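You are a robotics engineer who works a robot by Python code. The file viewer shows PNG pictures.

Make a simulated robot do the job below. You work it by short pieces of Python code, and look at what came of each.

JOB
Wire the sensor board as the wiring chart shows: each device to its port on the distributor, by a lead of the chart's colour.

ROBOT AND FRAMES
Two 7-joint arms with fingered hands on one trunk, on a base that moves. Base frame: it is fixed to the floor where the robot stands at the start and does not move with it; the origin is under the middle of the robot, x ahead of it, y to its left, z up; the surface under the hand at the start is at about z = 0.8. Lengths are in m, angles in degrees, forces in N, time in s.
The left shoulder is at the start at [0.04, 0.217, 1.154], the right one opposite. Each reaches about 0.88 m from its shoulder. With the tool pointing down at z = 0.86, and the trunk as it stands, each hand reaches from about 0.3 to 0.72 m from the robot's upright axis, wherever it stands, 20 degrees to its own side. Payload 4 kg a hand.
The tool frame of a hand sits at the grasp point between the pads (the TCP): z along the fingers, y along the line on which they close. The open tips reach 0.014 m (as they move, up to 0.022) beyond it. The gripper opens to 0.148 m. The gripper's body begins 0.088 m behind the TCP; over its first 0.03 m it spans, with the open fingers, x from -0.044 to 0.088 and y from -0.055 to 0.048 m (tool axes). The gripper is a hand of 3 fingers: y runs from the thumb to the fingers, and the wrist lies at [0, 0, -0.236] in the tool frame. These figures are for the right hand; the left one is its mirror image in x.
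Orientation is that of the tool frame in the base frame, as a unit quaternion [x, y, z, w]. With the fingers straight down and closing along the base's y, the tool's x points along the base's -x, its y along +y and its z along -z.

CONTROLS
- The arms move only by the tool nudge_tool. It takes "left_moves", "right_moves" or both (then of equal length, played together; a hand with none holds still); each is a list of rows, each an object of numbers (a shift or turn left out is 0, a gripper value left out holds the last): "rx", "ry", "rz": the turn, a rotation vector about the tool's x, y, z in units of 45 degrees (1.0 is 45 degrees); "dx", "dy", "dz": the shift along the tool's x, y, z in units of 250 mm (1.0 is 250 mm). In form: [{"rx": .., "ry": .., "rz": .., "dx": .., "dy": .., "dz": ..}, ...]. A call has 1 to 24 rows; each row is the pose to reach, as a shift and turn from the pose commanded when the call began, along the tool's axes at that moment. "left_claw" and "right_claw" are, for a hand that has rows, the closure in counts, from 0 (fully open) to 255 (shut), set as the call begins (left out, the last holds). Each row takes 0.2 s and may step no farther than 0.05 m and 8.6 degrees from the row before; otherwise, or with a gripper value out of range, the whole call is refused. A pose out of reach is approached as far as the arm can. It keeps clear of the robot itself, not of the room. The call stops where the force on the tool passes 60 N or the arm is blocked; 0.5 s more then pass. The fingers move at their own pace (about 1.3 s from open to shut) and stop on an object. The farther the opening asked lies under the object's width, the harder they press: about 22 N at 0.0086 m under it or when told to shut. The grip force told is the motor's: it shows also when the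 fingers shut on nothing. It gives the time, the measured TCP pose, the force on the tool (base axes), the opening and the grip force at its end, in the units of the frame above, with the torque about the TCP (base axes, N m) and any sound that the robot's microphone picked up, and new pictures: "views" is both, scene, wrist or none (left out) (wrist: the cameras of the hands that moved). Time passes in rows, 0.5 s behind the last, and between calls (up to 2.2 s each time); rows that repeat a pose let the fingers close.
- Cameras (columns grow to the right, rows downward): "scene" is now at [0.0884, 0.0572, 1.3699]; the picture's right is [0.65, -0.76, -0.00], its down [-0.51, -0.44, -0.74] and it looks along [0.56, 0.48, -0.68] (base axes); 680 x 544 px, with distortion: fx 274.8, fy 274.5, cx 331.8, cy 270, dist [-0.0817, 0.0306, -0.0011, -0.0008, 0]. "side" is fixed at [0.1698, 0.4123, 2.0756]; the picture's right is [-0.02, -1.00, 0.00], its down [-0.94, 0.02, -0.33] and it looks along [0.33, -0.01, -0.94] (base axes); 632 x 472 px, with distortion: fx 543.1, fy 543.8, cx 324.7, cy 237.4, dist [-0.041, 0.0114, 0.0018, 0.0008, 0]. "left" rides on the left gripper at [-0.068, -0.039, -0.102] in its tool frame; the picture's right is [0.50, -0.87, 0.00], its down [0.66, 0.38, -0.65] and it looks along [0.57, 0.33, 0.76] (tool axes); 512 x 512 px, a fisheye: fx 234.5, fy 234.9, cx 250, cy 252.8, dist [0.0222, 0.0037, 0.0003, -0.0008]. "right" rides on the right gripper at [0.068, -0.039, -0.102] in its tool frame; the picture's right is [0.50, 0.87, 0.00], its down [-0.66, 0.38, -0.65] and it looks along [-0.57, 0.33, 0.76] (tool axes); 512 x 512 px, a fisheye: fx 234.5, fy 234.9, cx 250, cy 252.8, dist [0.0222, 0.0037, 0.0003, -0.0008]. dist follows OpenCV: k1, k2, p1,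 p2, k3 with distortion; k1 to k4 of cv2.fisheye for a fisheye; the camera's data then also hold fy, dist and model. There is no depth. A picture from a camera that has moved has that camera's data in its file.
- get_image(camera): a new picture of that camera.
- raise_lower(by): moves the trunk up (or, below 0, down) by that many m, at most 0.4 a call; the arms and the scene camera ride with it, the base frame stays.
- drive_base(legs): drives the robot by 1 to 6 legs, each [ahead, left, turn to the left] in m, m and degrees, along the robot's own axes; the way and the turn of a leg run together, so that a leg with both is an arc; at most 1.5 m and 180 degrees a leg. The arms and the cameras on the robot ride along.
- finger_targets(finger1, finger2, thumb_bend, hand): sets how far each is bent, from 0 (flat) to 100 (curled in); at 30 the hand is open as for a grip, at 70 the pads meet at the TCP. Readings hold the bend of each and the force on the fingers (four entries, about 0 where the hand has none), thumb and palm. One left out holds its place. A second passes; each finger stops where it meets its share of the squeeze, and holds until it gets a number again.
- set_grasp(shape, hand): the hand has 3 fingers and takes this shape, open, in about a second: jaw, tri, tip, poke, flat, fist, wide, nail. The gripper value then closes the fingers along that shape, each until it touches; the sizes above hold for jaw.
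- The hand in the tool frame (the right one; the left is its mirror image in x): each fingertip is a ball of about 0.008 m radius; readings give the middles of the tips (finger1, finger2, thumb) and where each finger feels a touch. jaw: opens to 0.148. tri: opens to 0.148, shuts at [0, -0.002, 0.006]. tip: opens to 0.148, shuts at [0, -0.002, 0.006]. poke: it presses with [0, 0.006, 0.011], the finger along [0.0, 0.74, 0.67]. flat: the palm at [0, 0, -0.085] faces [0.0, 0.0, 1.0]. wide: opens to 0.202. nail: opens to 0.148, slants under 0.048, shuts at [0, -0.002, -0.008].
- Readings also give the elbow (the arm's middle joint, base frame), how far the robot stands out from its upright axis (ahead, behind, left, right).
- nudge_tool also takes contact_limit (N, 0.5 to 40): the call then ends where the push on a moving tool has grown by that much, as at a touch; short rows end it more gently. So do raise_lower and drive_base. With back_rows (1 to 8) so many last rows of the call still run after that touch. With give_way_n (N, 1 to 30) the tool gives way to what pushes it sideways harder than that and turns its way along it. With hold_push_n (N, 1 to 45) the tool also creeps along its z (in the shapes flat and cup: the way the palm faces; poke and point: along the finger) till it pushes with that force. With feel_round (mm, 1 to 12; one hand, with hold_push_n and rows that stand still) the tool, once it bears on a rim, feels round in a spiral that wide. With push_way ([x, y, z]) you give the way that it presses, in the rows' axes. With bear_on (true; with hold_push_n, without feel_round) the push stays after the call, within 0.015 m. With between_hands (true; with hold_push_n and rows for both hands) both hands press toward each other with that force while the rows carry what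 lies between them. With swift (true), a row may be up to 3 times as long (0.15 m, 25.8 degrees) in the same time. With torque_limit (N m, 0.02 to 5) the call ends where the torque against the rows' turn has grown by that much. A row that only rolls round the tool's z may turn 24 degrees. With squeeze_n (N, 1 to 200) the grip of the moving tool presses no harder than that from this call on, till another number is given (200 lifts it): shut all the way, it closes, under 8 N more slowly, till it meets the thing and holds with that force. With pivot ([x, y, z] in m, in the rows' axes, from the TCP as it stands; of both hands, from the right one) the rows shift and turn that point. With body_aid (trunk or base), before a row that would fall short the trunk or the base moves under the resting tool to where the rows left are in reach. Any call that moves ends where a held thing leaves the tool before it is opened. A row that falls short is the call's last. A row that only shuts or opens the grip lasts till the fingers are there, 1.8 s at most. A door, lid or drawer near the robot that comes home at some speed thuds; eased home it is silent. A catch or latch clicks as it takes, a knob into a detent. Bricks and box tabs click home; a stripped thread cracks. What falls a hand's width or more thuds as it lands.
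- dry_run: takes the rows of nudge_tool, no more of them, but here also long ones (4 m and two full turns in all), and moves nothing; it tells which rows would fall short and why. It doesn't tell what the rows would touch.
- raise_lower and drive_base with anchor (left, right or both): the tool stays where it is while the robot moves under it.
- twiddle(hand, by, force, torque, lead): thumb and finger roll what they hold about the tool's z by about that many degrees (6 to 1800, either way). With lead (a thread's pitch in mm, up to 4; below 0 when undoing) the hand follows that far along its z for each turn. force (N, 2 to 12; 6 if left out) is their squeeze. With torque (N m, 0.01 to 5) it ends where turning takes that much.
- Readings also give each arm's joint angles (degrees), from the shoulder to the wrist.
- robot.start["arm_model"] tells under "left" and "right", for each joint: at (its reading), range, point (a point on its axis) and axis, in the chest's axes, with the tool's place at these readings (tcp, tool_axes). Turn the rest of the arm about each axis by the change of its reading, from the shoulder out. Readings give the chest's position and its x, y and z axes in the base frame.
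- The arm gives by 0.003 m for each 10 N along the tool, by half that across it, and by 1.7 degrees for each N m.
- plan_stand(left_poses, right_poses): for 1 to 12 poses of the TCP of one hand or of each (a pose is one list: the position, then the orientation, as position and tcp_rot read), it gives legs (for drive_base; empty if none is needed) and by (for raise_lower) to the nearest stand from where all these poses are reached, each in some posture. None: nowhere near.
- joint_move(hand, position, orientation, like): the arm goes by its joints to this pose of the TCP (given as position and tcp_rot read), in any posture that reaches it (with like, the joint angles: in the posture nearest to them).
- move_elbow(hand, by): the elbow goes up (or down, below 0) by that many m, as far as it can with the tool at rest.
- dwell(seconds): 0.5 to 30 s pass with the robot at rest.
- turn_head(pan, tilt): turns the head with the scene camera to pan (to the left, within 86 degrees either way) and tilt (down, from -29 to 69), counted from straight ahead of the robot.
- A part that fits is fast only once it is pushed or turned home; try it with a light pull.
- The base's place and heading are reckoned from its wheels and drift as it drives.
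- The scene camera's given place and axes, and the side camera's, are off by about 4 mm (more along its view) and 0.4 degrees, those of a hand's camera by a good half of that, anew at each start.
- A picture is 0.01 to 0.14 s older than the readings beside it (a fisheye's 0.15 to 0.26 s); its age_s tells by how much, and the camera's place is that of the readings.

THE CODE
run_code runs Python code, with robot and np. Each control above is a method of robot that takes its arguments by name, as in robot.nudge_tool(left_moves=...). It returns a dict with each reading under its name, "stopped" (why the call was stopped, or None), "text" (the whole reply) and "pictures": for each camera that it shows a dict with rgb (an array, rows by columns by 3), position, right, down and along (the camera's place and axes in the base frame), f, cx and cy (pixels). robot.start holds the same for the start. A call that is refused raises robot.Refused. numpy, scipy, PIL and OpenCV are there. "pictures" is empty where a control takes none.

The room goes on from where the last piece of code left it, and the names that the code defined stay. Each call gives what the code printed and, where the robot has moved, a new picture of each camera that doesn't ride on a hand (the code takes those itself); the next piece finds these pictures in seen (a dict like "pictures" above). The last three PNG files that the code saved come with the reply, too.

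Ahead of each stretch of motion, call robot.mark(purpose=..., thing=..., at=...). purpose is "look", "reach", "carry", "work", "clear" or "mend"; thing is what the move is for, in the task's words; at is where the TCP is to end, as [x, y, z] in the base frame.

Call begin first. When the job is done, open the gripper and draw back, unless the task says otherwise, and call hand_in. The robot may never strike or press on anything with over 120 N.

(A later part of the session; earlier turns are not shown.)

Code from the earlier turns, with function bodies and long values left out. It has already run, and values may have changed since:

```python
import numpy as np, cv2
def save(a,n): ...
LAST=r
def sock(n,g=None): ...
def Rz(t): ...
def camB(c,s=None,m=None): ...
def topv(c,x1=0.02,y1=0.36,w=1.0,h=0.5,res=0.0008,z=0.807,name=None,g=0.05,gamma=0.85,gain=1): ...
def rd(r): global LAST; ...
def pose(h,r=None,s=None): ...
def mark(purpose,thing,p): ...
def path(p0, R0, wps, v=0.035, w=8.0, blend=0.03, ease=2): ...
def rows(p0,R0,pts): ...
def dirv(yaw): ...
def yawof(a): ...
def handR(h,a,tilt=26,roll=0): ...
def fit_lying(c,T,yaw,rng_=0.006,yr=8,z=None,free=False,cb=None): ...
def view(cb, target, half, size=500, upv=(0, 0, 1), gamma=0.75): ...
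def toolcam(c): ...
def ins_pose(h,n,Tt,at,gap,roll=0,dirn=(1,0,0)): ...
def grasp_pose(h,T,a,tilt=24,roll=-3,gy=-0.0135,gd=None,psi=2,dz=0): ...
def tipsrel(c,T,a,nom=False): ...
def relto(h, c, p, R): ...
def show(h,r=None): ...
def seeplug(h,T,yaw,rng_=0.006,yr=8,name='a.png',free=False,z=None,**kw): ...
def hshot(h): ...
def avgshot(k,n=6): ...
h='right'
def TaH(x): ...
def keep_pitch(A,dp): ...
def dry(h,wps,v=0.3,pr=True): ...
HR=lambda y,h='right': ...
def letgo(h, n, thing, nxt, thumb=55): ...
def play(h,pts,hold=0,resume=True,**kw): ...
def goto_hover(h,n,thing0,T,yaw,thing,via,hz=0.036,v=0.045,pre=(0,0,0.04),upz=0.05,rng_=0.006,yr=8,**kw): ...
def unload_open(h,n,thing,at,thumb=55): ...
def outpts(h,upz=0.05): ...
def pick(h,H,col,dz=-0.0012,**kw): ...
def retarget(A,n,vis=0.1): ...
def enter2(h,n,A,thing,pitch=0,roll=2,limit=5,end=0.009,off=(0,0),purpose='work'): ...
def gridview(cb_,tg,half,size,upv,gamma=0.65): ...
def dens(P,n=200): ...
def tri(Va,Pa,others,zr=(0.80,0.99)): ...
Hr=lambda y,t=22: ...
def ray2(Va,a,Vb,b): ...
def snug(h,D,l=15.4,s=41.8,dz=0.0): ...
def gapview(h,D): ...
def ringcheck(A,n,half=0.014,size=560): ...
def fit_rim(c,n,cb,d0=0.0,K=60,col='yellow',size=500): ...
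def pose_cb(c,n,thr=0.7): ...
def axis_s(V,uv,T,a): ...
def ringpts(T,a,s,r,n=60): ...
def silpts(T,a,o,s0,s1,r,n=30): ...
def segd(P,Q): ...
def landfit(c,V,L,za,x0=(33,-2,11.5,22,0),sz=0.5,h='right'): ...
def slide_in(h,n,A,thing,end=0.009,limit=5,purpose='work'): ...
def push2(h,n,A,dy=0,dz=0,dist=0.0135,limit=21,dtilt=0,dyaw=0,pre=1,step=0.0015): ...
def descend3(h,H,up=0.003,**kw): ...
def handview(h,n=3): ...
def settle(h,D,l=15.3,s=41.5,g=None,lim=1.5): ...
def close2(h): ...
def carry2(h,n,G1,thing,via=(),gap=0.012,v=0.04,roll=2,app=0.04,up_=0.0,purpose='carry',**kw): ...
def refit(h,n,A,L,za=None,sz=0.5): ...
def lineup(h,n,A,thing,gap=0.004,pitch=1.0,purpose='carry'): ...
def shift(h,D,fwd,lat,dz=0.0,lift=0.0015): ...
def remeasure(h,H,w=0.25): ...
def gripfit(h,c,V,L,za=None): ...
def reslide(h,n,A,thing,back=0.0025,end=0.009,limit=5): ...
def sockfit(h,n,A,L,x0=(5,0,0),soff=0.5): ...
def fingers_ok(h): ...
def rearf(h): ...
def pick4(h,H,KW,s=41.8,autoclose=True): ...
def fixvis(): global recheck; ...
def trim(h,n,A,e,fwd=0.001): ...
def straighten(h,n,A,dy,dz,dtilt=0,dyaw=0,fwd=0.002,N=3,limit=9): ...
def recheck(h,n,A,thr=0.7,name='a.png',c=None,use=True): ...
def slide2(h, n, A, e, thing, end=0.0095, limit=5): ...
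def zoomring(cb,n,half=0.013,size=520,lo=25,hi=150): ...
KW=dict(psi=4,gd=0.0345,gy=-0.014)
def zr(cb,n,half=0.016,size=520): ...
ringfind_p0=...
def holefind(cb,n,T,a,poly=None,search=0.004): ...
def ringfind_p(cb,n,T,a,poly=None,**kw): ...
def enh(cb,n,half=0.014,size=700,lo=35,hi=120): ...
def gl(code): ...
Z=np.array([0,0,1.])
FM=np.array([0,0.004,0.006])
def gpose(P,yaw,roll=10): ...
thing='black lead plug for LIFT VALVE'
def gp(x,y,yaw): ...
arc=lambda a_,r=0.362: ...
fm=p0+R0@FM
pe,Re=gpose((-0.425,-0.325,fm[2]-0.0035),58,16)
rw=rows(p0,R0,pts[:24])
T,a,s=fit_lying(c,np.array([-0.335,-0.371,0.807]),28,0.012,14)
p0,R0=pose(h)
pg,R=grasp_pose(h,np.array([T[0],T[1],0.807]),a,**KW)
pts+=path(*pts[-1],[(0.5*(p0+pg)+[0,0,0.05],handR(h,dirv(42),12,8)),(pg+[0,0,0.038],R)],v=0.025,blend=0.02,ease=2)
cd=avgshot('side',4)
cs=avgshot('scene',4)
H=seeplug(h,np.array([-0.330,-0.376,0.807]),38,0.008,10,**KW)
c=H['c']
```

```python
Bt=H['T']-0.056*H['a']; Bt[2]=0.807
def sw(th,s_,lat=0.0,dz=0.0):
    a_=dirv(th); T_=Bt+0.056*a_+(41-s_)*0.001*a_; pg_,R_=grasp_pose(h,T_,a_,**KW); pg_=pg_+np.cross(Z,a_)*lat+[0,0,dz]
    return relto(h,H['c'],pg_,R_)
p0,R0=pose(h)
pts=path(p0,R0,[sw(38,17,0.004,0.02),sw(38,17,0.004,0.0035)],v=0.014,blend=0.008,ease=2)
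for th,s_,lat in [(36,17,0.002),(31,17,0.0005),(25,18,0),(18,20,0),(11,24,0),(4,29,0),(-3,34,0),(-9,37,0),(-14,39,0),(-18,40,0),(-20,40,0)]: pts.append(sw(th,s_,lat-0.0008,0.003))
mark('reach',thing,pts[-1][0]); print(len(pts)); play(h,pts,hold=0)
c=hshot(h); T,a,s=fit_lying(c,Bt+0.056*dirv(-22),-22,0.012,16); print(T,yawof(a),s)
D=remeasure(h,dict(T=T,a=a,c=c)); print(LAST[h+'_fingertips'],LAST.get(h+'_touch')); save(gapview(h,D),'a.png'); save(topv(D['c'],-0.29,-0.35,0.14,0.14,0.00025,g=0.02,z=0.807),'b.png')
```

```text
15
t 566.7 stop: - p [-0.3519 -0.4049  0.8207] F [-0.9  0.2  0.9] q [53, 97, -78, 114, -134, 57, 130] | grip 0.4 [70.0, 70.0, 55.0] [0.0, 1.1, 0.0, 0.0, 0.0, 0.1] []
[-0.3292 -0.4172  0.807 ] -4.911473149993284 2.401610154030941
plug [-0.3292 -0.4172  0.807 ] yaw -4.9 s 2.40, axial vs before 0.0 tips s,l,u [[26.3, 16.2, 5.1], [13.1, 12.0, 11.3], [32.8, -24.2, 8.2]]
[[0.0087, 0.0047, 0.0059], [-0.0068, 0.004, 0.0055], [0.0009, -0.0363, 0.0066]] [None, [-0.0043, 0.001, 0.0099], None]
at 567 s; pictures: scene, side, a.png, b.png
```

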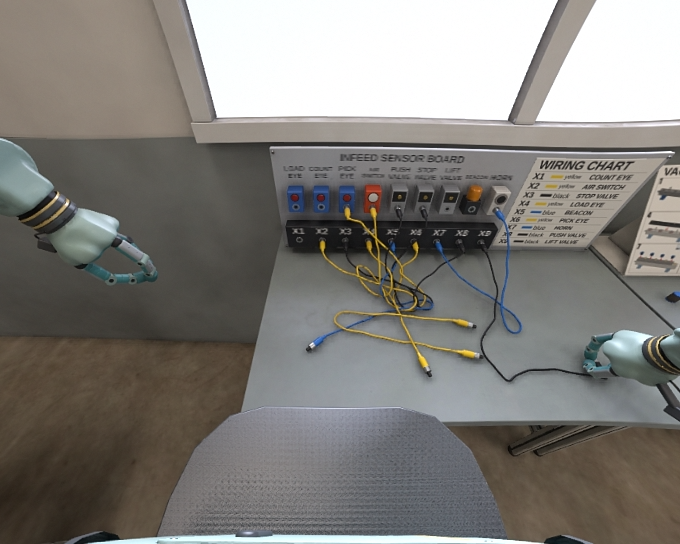

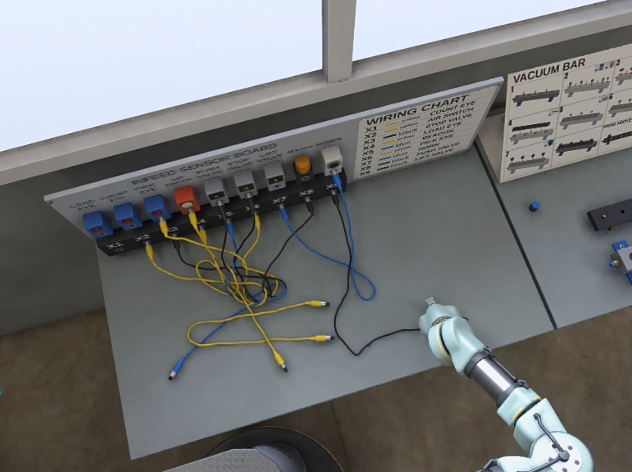

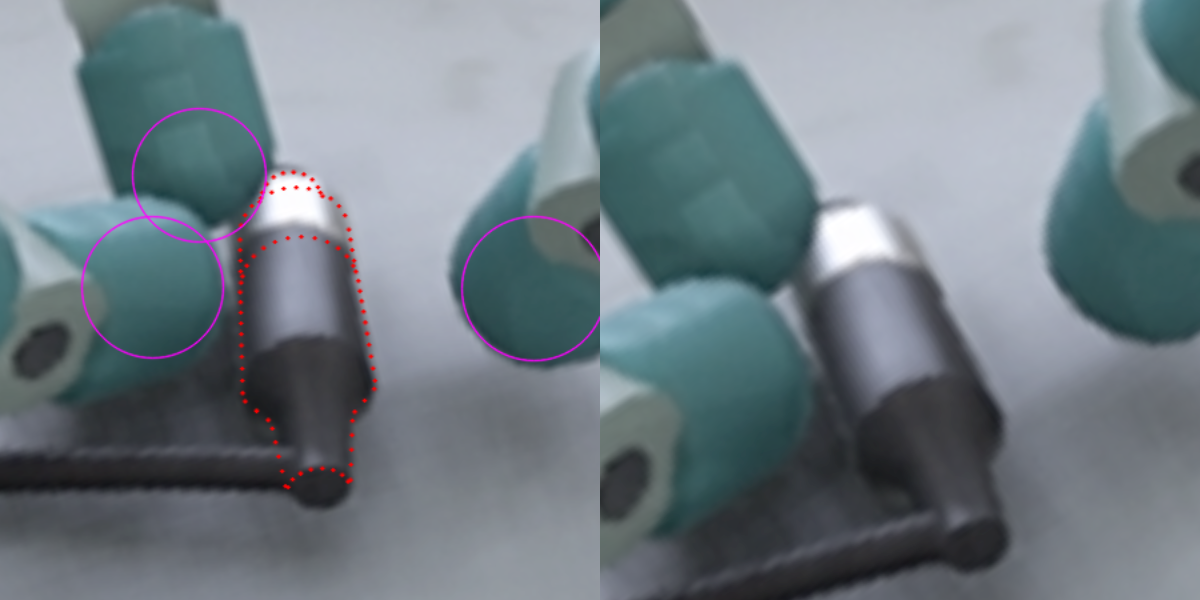

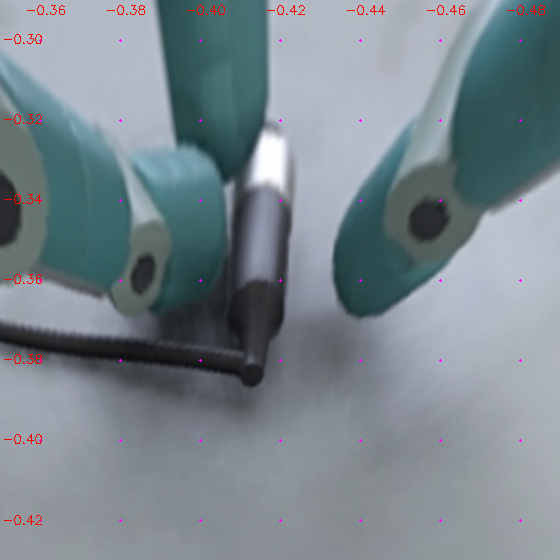

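```python
H=dict(H,c=D['c']); Bt=np.array([-0.3835,-0.4128,0.807]); p0,R0=pose(h)
seq=[(-12,27,0.005,0.0025),(-12,27,0.003,0.0015),(-15,28,0.001,0.0012),(-20,30,0,0.0012),(-25,33,0,0.0012),(-29,36,0,0.0012),(-32,38.5,0,0.0012),(-35,40,0,0.0012)]
pts=[sw(*q) for q in seq]; print(p0,[np.round(q[0],4).tolist() for q in pts])
```

```text
[-0.3519 -0.4049  0.8207] [[-0.3465, -0.4015, 0.8199], [-0.3469, -0.4034, 0.8189], [-0.3479, -0.407, 0.8186], [-0.3498, -0.4104, 0.8186], [-0.3524, -0.4122, 0.8186], [-0.355, -0.4129, 0.8186], [-0.3572, -0.4131, 0.8186], [-0.3584, -0.4136, 0.8186]]
at 567 s; pictures: none, as the robot has not moved
```

```python
seq=[(-15,32,0.006,0.0025),(-16,31.5,0.0035,0.0015),(-19,32,0.0015,0.0012),(-23,33.5,0.0005,0.0012),(-27,35.5,0,0.0012),(-31,38,0,0.0012),(-34,39.5,0,0.0012),(-36,40,0,0.0012)]
pts=[sw(*q) for q in seq]; mark('reach',thing,pts[-1][0]); play(h,pts,hold=0)
c=hshot(h); T,a,s=fit_lying(c,Bt+0.056*dirv(-32),-32,0.012,16); print(T,yawof(a),s)
D=remeasure(h,dict(T=T,a=a,c=c)); print(LAST[h+'_fingertips'],LAST.get(h+'_touch')); save(gapview(h,D),'a.png'); save(topv(D['c'],-0.29,-0.35,0.14,0.14,0.00025,g=0.02,z=0.807),'b.png')
```

```text
t 568.8 stop: - p [-0.359  -0.4152  0.8173] F [ 1.  -0.3 -0.4] q [52, 95, -78, 115, -142, 66, 147] | grip 0.0 [70.0, 70.0, 55.0] [0.1, 0.0, 0.1, 0.0, 0.0, 0.0] []
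[-0.3364 -0.4405  0.807 ] -30.90017091800672 2.5074766546996368
plug [-0.3375 -0.44    0.8077] yaw -30.8 s 2.50, axial vs before -1.3 tips s,l,u [[36.0, 15.6, 2.5], [22.3, 13.6, 8.7], [35.7, -25.4, 5.4]]
[[0.0081, 0.0038, 0.0055], [-0.0068, 0.004, 0.0055], [0.0009, -0.0363, 0.0066]] None
at 569 s; pictures: scene, side, a.png, b.png
```

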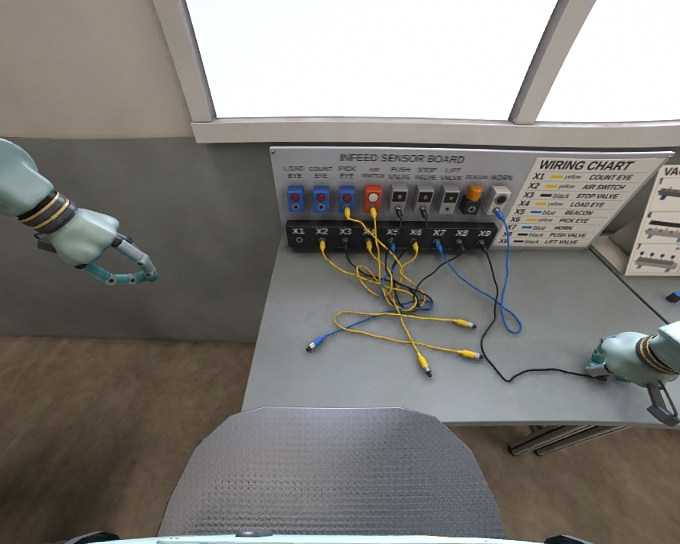

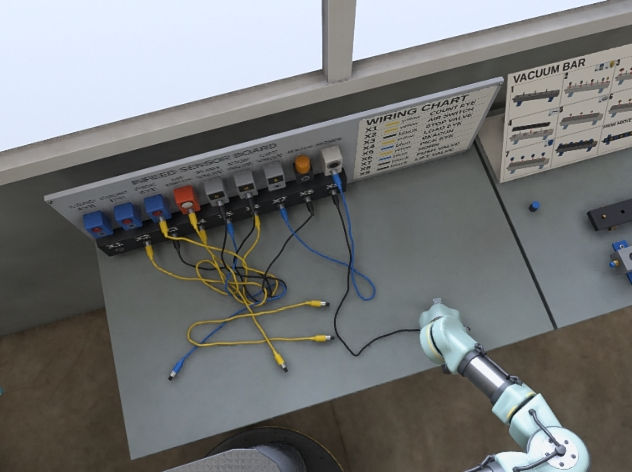

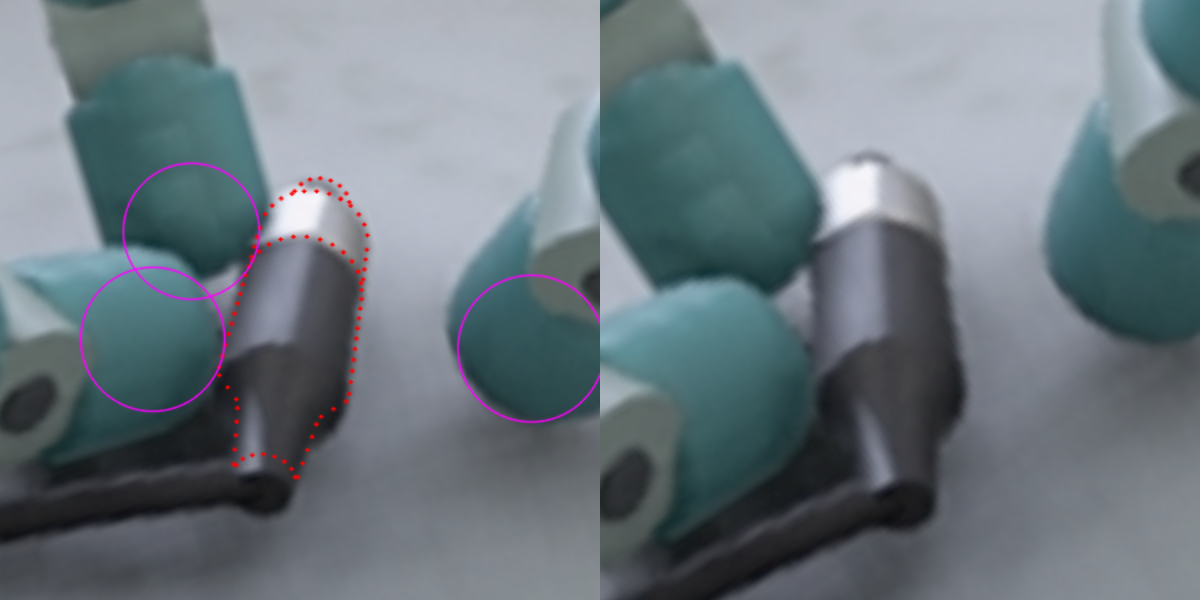

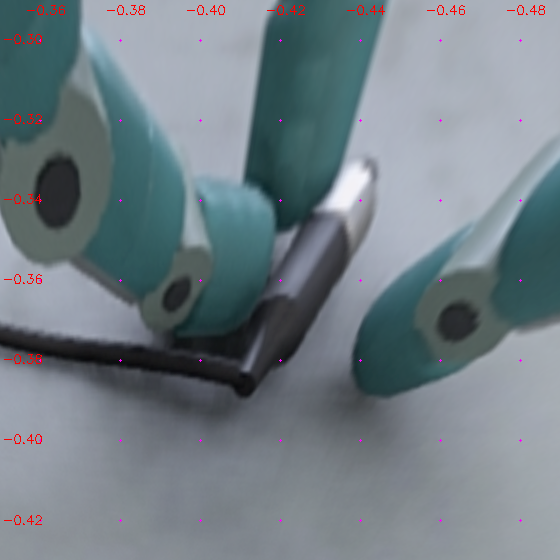

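```python
p0,R0=pose(h); a=D['a']; lf=np.cross(Z,a); rf=np.array(LAST[h+'_fingertips'][0]); R1=Rz(np.radians(3))@R0; p1=p0+R0@rf-R1@rf
pts=[(p1+lf*0.001-a*0.001+[0,0,0.0005],R1),(p1+lf*0.001-a*0.0045+[0,0,0.0005],R1),(p1-lf*0.0002-a*0.0053-[0,0,0.0003],R1)]
rd(robot.nudge_tool(right_moves=rows(p0,R0,pts))); show(h)
D=remeasure(h,dict(D,T=D.get('Traw',D['T']))); print(LAST[h+'_fingertips'],LAST.get(h+'_touch')); save(gapview(h,D),'a.png')
```

```text
t 570.0 stop: - p [-0.3641 -0.4127  0.8154] F [-0.3  0.2 -0.2] q [52, 96, -78, 116, -141, 64, 145] | grip 0.0 [70.0, 70.0, 55.0] [0.1, 0.0, 0.0, 0.1, 0.0, 0.1] []
plug [-0.3393 -0.4397  0.8082] yaw -30.3 s 2.53, axial vs before -1.6 tips s,l,u [[39.1, 15.8, 1.1], [25.3, 14.4, 7.2], [37.1, -25.0, 4.0]]
[[0.0071, 0.0037, 0.0064], [-0.0068, 0.004, 0.0055], [0.0009, -0.0363, 0.0066]] None
at 570 s; pictures: scene, side, a.png
```

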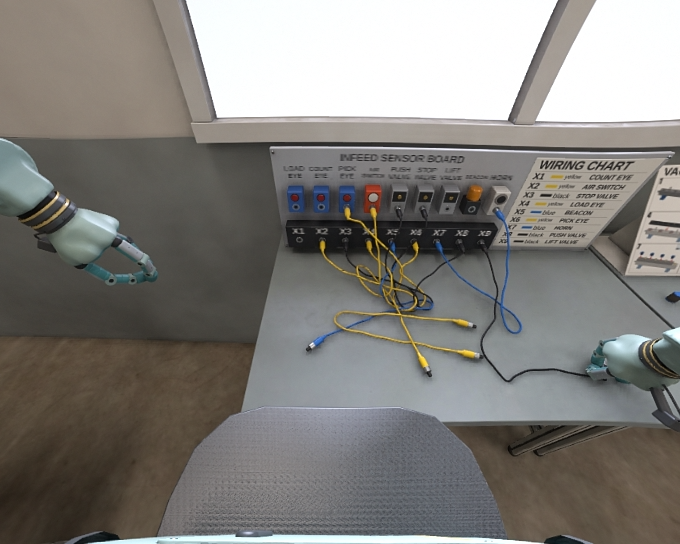

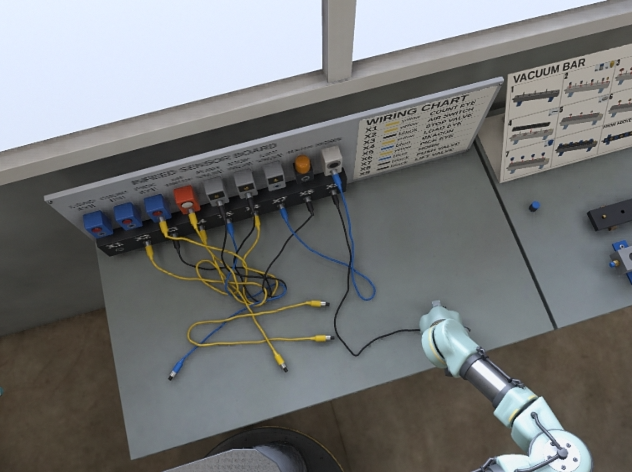

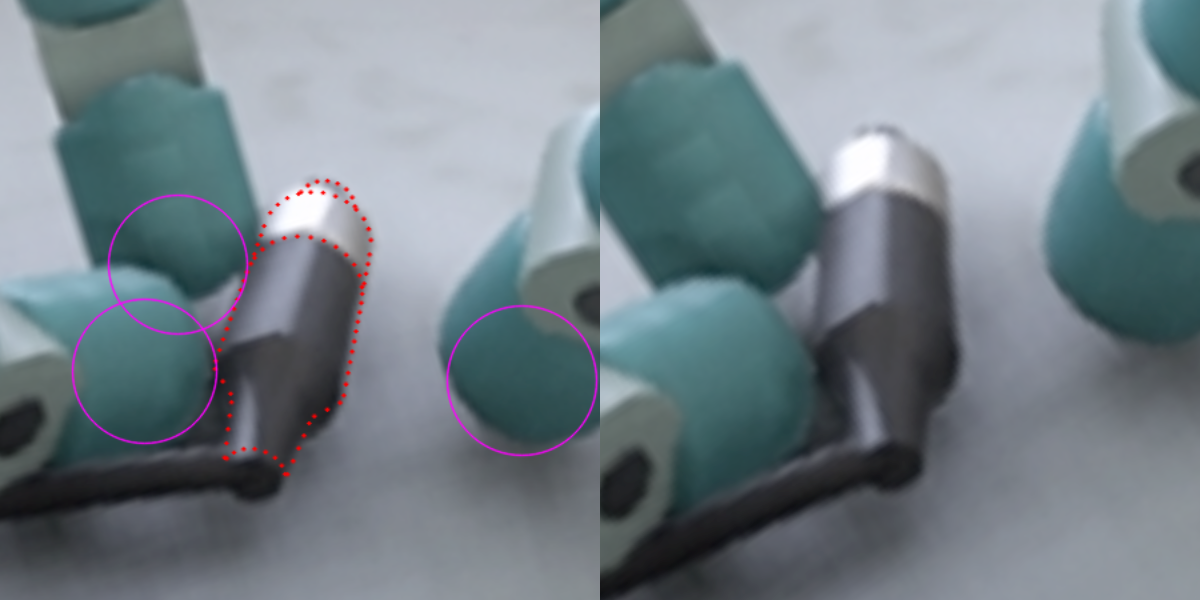

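```python
D=shift(h,D,-1.3,0.3,0.2,lift=0)
t=tipsrel(D['c'],D['T'],D['a'],True); print(t,rearf(h))
if 39.3<t[0][0]<42.5 and 14.3<abs(t[0][1])<16.6 and t[0][2]<2.4 and rearf(h)<1.5: c,V=close2(h)
else: print('not closed')
```

```text
t 570.9 stop: - p [-0.3659 -0.4125  0.8185] F [-0.3  0.3  0.4] q [52, 96, -78, 116, -141, 64, 145] | grip 0.0 [70.0, 69.0, 55.0] [0.1, 0.1, 0.0, 0.0, 0.1, 0.0] []
plug [-0.3371 -0.4406  0.8066] yaw -30.5 s 2.58, axial vs before 2.3 tips s,l,u [[41.6, 15.1, 2.6], [27.7, 13.8, 8.7], [39.3, -25.8, 5.5]]
[[0.0071, 0.0037, 0.0064], [-0.0077, 0.004, 0.0057], [0.0009, -0.0363, 0.0066]] None
[[41.6, 15.1, 2.6], [27.7, 13.8, 8.7], [39.3, -25.8, 5.5]] 0.1
not closed
at 571 s; pictures: scene, side, b.png
```

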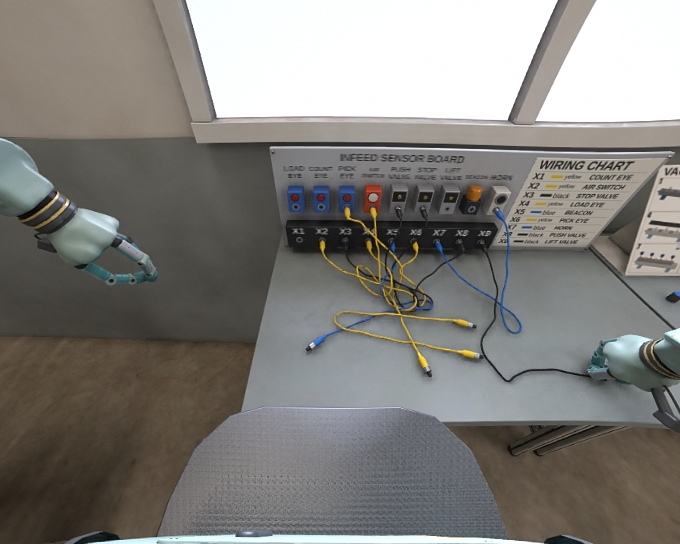

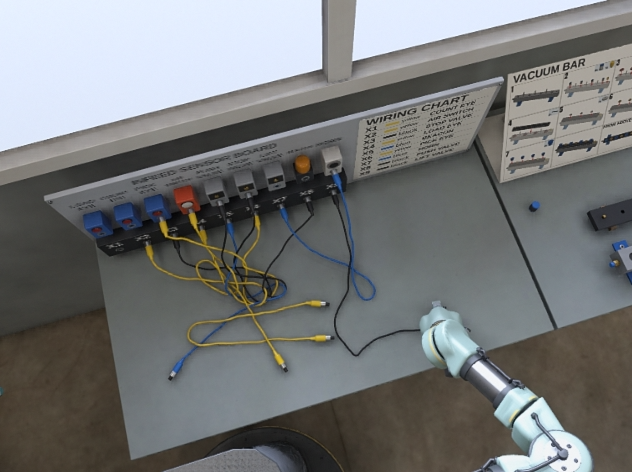

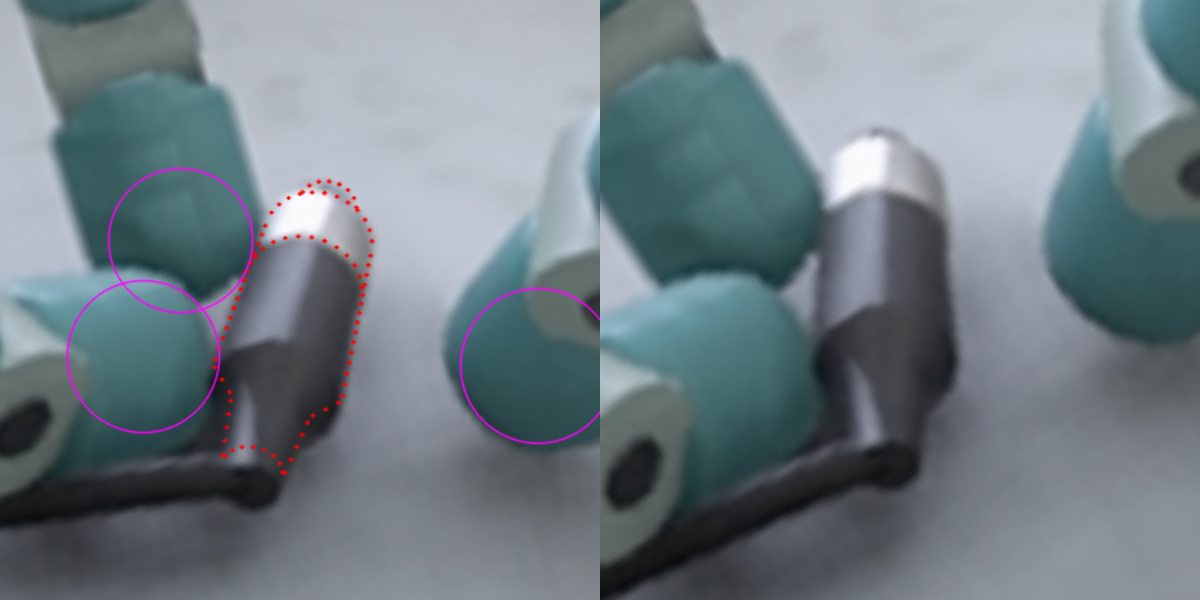

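```python
p0,R0=pose(h)
rd(robot.nudge_tool(right_moves=rows(p0,R0,[(p0-[0,0,z],R0) for z in (0.0007,0.0014,0.0021,0.0028,0.0035)]),contact_limit=1.2)); show(h)
D=remeasure(h,dict(D,T=D.get('Traw',D['T']))); print(LAST[h+'_fingertips'],LAST.get(h+'_touch')); save(gapview(h,D),'b.png')
t=tipsrel(D['c'],D['T'],D['a'],True); print(t,rearf(h))
if 39<t[0][0]<43 and 14.3<abs(t[0][1])<16.6 and t[0][2]<2.4 and rearf(h)<2.0 and LAST['stopped']: c,V=close2(h)
else: print('not closed')
```

```text
t 572.3 stop: stopped in row 4 (right hand): the force on the tool changed by as much as  p [-0.3657 -0.4109  0.8156] F [ 0.7 -1.6  1.3] q [52, 96, -78, 116, -141, 64, 146] | grip 1.2 [70.0, 69.0, 55.0] [1.8, 0.0, 0.0, 0.0, 0.0, 0.0] []
plug [-0.3395 -0.4408  0.8076] yaw -31.0 s 2.56, axial vs before -1.9 tips s,l,u [[40.5, 15.6, 0.6], [26.7, 14.4, 6.8], [38.0, -25.2, 3.6]]
[[0.0071, 0.0037, 0.0064], [-0.0077, 0.004, 0.0057], [0.0009, -0.0363, 0.0066]] [[0.0049, 0.0007, 0.0123], None, None]
[[40.5, 15.6, 0.6], [26.7, 14.4, 6.8], [38.0, -25.2, 3.6]] 1.8
t 573.7 stop: - p [-0.3657 -0.4126  0.8189] F [-0.3 -0.5  2.2] q [52, 96, -78, 116, -141, 64, 146] | grip 25.3 [68.0, 68.0, 68.0] [18.2, 9.6, 0.1, 0.0, 22.6, 0.0] []
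[[0.0083, 0.0103, 0.0064], [-0.0071, 0.0091, 0.0065], [0.0001, -0.0142, 0.0067]] [[0.0081, 0.0048, 0.0099], [-0.0065, 0.0054, 0.0122], [0.0013, -0.0102, 0.0079]] tz 0.0100
at 574 s; pictures: scene, side, b.png, a.png
```

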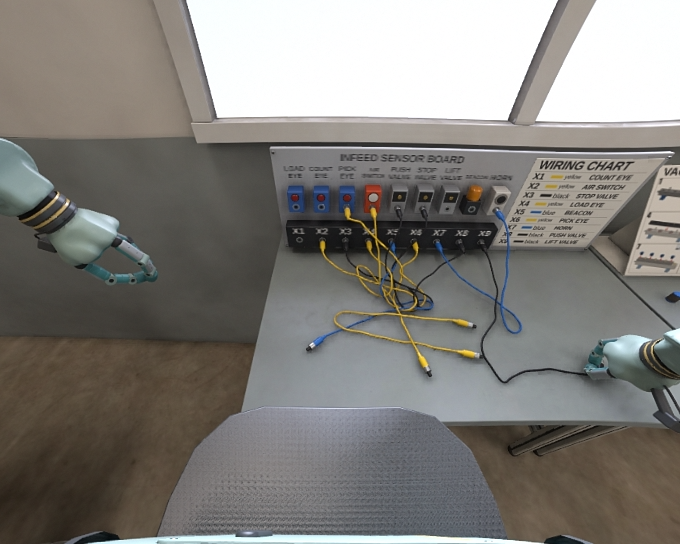

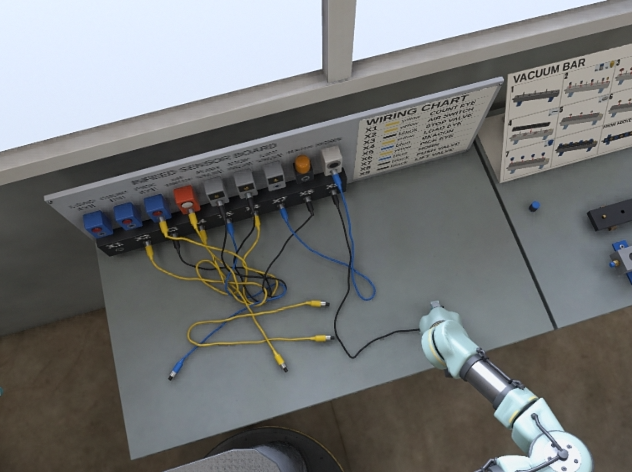

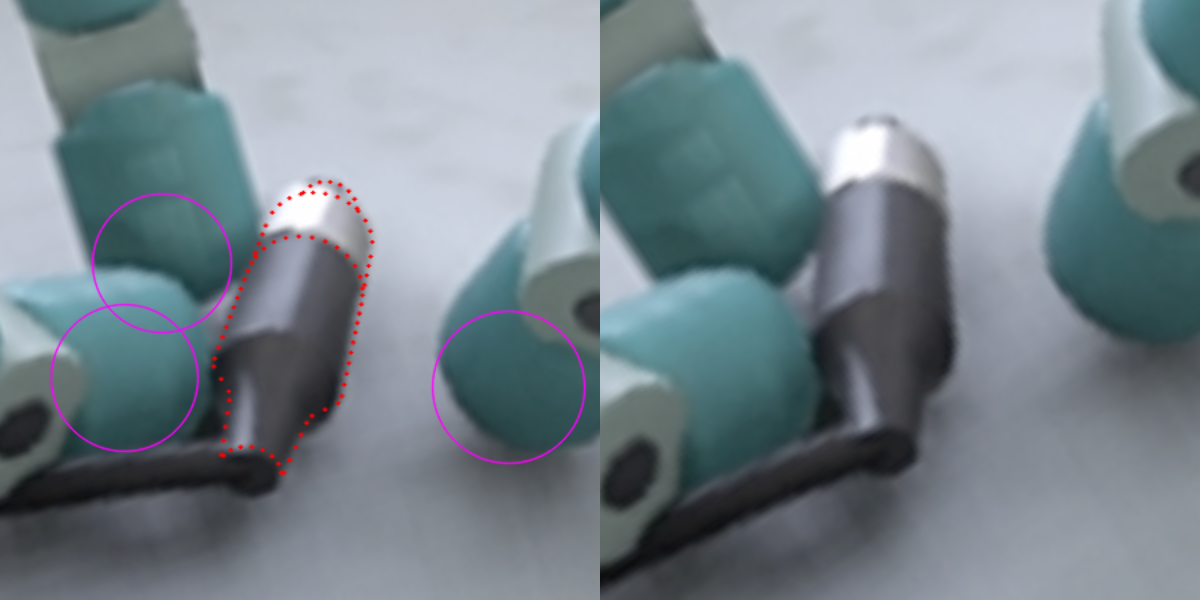

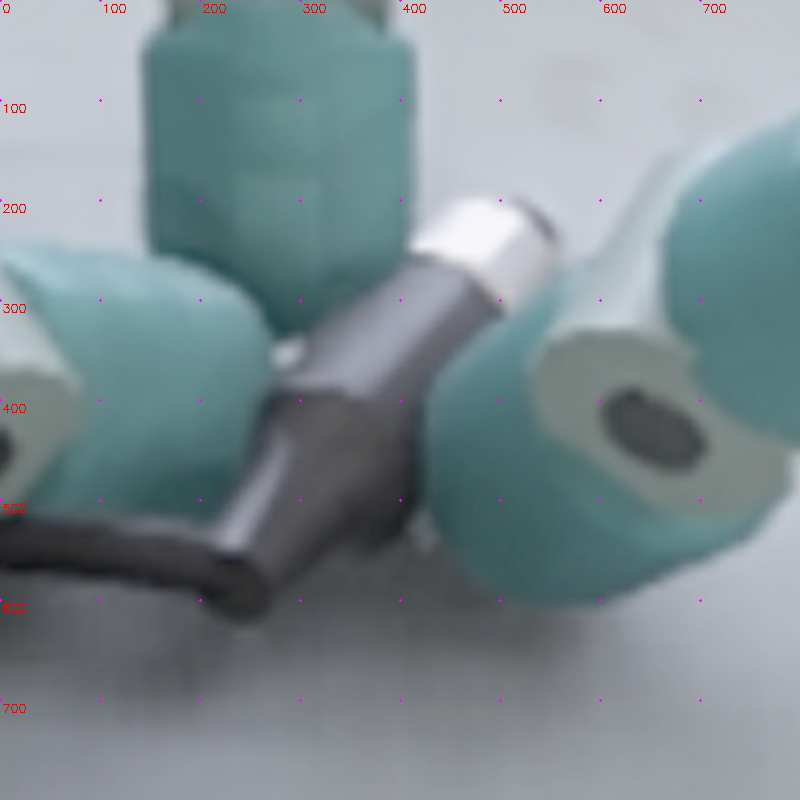

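```python
L=dict(boot=[(225,550),(250,560),(270,590),(262,615),(240,620),(210,603)],bound=[(412,255),(440,257),(470,277),(500,308)],nut=[(450,205),(480,197),(510,205),(540,230),(556,262)],nose=[(520,200),(545,218),(560,242)],sh=[(285,392),(330,388),(375,550),(400,535),(418,500)])
G1=gripfit(h,c,V,L)
n='D7'; pi_,Ri=ins_pose(h,n,G1['Tt'],G1['at'],0.012,2); print(pi_,sock(n))
p0,R0=pose(h)
via=[(p0+[0.003,0.0,0.04],-32),((-0.30,-0.40,0.95),-22),((-0.20,-0.33,1.03),-10),((-0.14,-0.20,1.02),-2)]
dry(h,[(np.array(q),HR(y)) for q,y in via]+[(pi_,Ri),(pi_+[0.024,0,0],Ri)])
```

```text
s0,y,za,tilt,yaw [34.  -1.2 12.2 22.7  3.6] cost 13.1 sd [0.4 0.2 0.5 0.4 0.3] Tt [-31.3   0.9  25.3] reach 38.6
pitch 1.1
[-0.0506 -0.13    0.9822] [ 0.     -0.1318  0.971 ]
6 every row is in reach
at 574 s; pictures: scene, side, b.png
```

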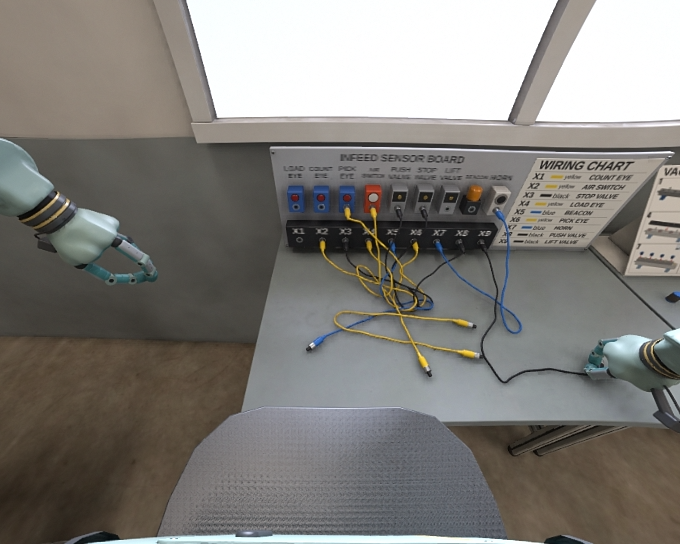

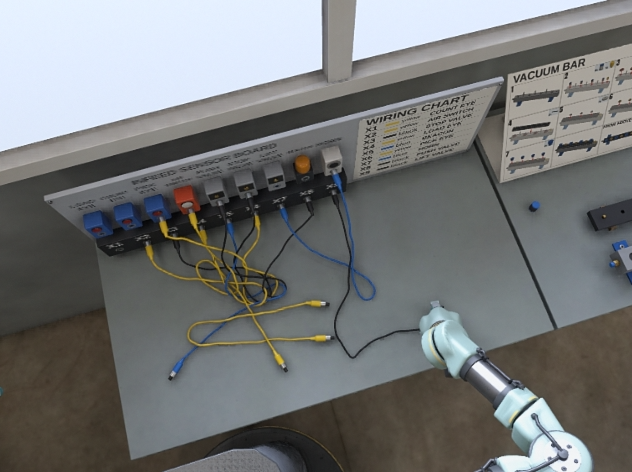

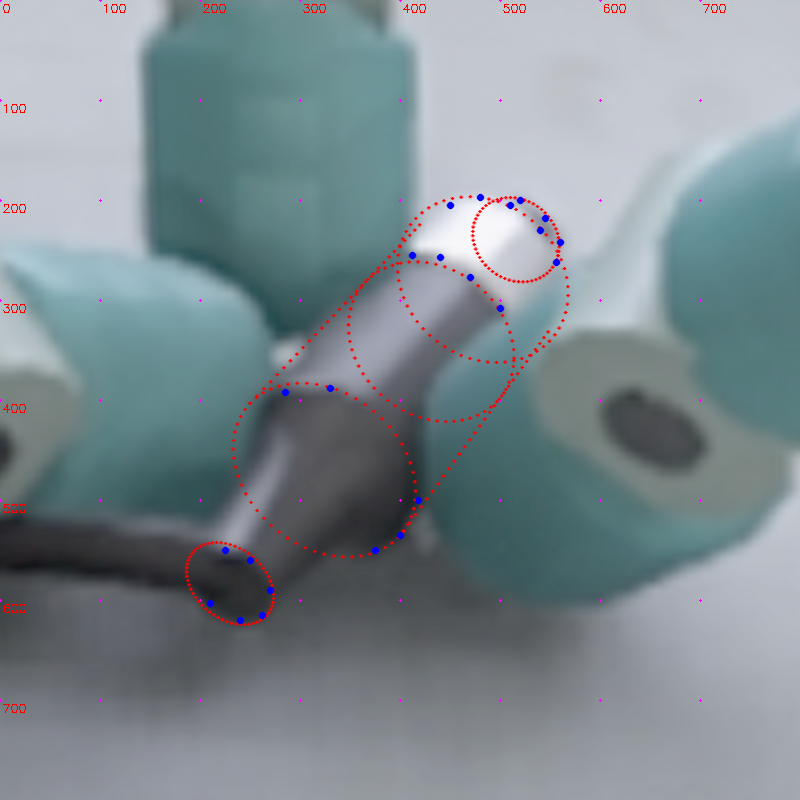

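```python
A=carry2(h,n,G1,thing,via=via,blend=0.04,up_=0.0,v=0.04)
```

```text
t 578.0 stop: - p [-0.0506 -0.1269  0.9784] F [-0.4  0.  -0.5] q [85, 38, -72, 78, -147, 106, 96] | grip 21.9 [66.0, 68.0, 67.0] [10.7, 11.9, 0.0, 0.1, 21.5, 0.0] []
[[0.0088, 0.0108, 0.0088], [-0.0057, 0.009, 0.0064], [0.0003, -0.0135, 0.006]] tz 0.0102 (was 0.0100)
[] rms 0.00 tcp [-0.05   -0.1267  0.9786] | ring (array([ 0. , -3.1, -0.7]), 0.83, 0.3)
tip-socket [-11.3   6.5  -2.9] yaw 0.2 pitch 0.1 read [-0.0506 -0.1269  0.9784] [[0.0089, 0.0051, 0.009], [-0.0058, 0.0062, 0.0142], [0.0011, -0.0077, 0.0073]]
at 579 s; pictures: scene, side, a.png
```

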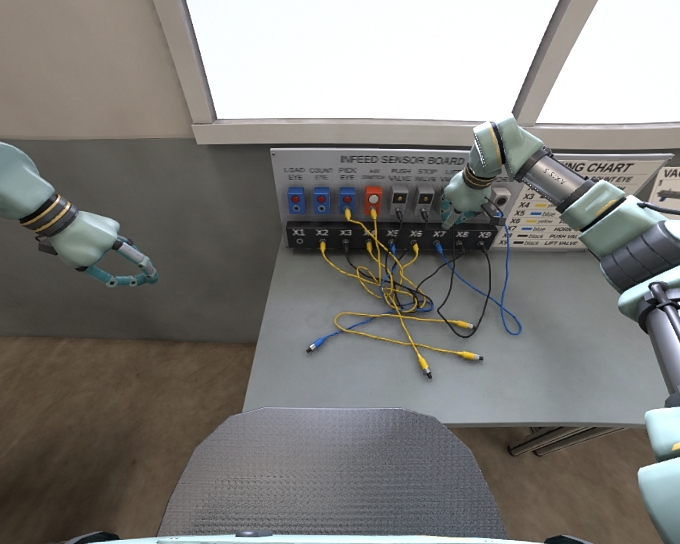

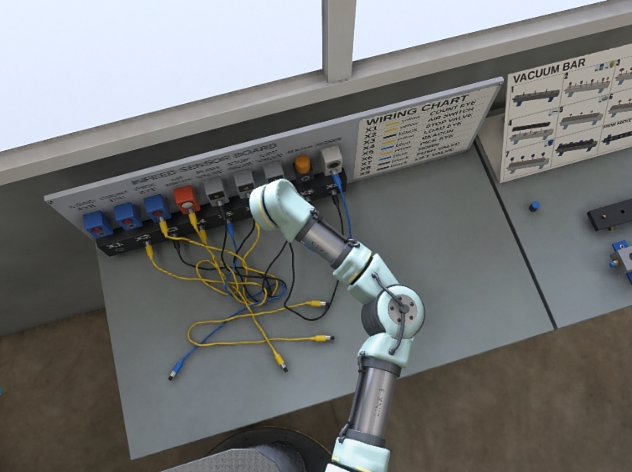

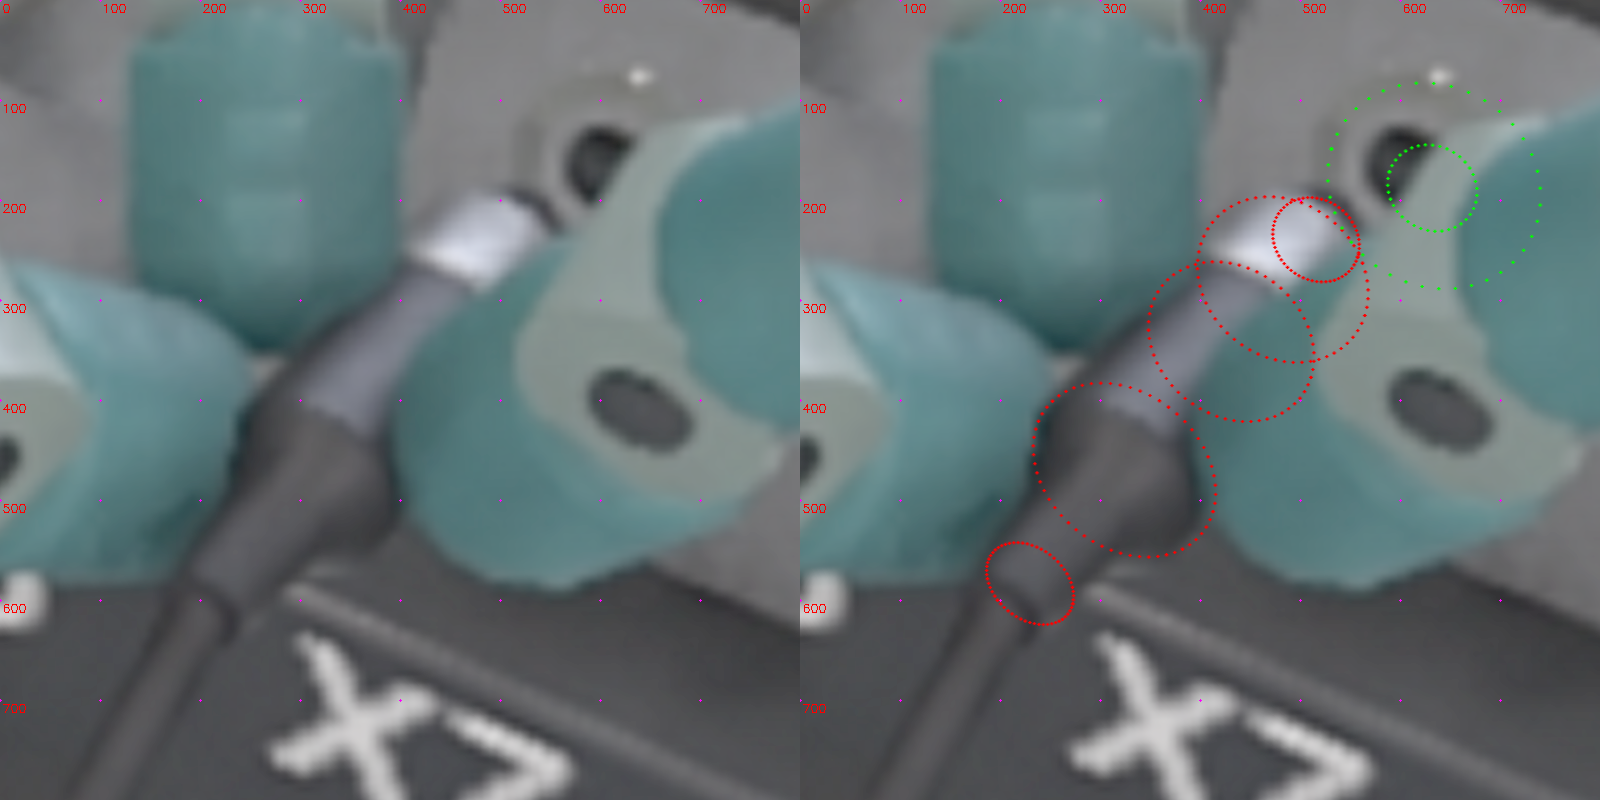

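```python
PALE={'D9','D7'}
def ringfind_p(cb,n,T,a,poly=None,**kw):
    return holefind(cb,n,T,a,poly) if n in PALE else ringfind_p0(cb,n,T,a,poly=poly,**kw)
A=recheck(h,n,G1,c=A['c'])
L=dict(boot=[(178,595),(195,585),(222,600),(237,625)],bound=[(408,256),(430,264),(455,276),(478,292)],nut=[(455,200),(485,193),(515,203),(540,225)],nose=[(505,186),(535,196),(558,222)],sh=[(325,552),(360,550),(385,535),(398,500)])
A1=refit(h,n,A,L,za=0.0118,sz=0.4)
```

```text
[] rms 0.00 tcp [-0.05   -0.1267  0.9786] | ring (array([ 0. , -0.7,  0.1]), np.float64(1.08), np.float64(0.5))
tip-socket [-11.3   4.1  -3.7] yaw 0.2 pitch 0.1 read [-0.0506 -0.1269  0.9784] [[0.0089, 0.0051, 0.009], [-0.0058, 0.0062, 0.0142], [0.0011, -0.0077, 0.0073]]
s0,y,za,tilt,yaw [34.3 -0.5 12.2 22.4  2.5] cost 25.0 sd [0.3 0.2 0.4 0.4 0.5] Tt [-31.7   1.   25.2] reach 38.9
tip-socket [-11.    4.1  -3.4] yaw -0.8 pitch 0.4
at 579 s; pictures: a.png, b.png
```

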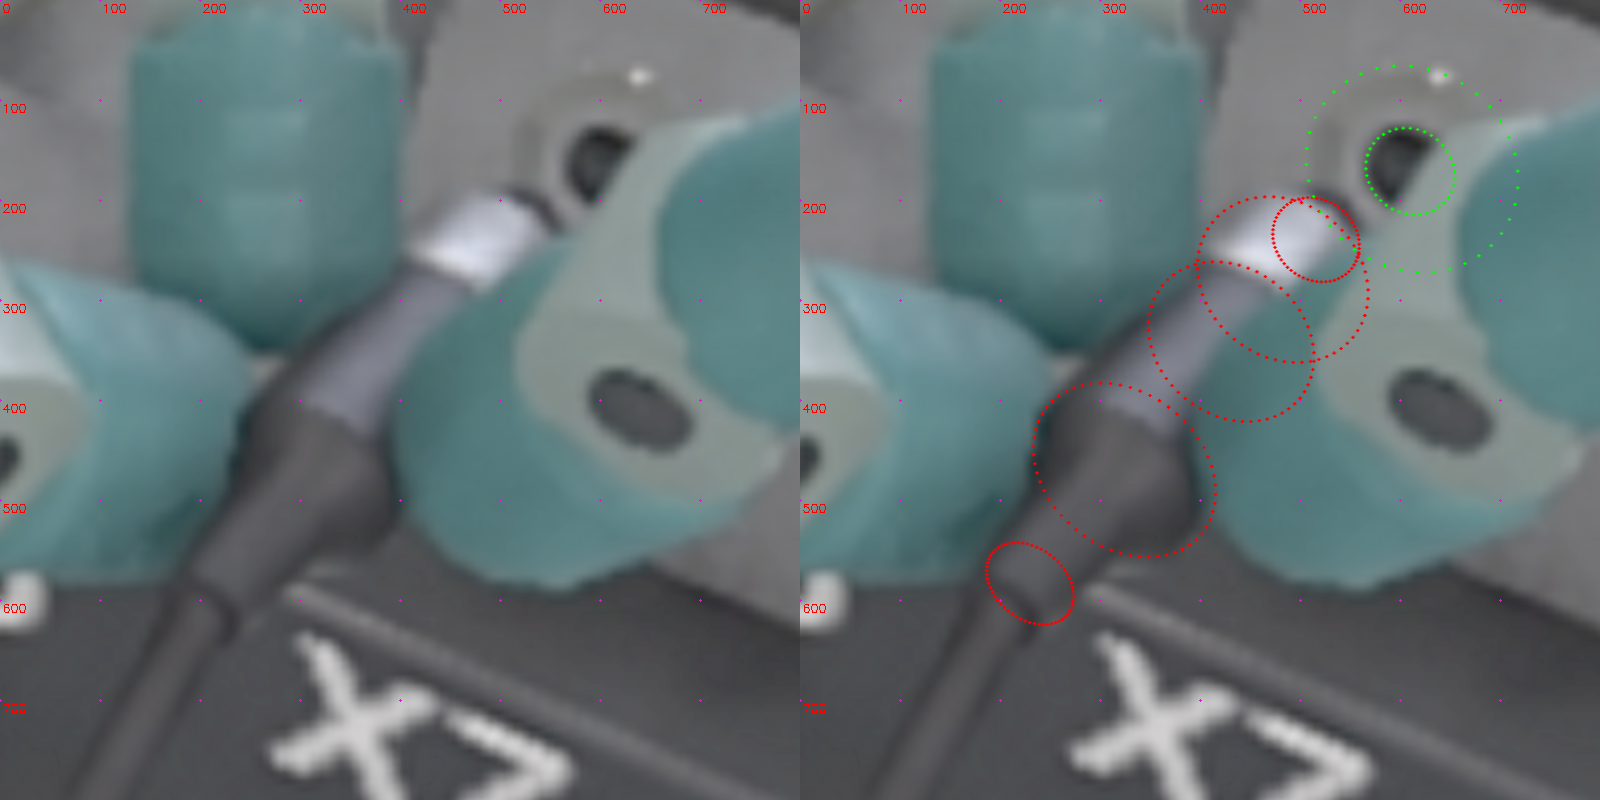

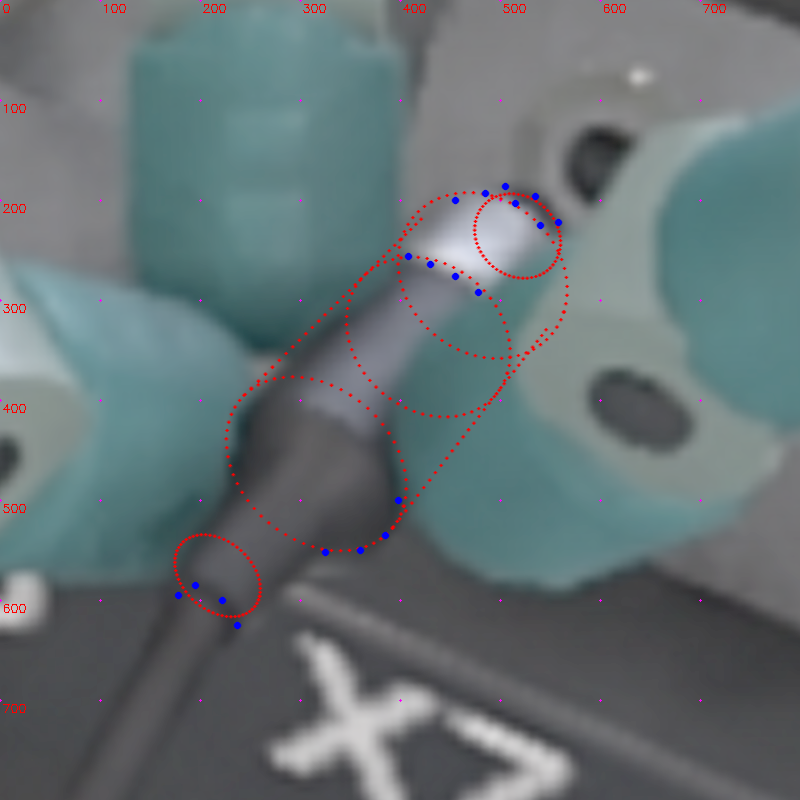

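```python
c=dict(A['c'],rgb=avgshot(h,12)['rgb']); A['c']=c; A['cb']=dict(A['cb'],rgb=c['rgb'])
def enhv(c,lo=5,hi=90,g_=0.8):
    p,R=toolcam(c); sx=1 if h=='right' else -1; V=gridview(camB(c),p+R@[-0.004*sx,-0.002,0.014],0.03,800,-R[:,2],gamma=1)
    return (np.clip((V[0].astype(float)-lo)/(hi-lo),0,1)**g_*255).astype(np.uint8)
save(np.hstack([enhv(G1['c']),enhv(c,5,70)]),'a.png')
```

```text
at 579 s; pictures: a.png
```

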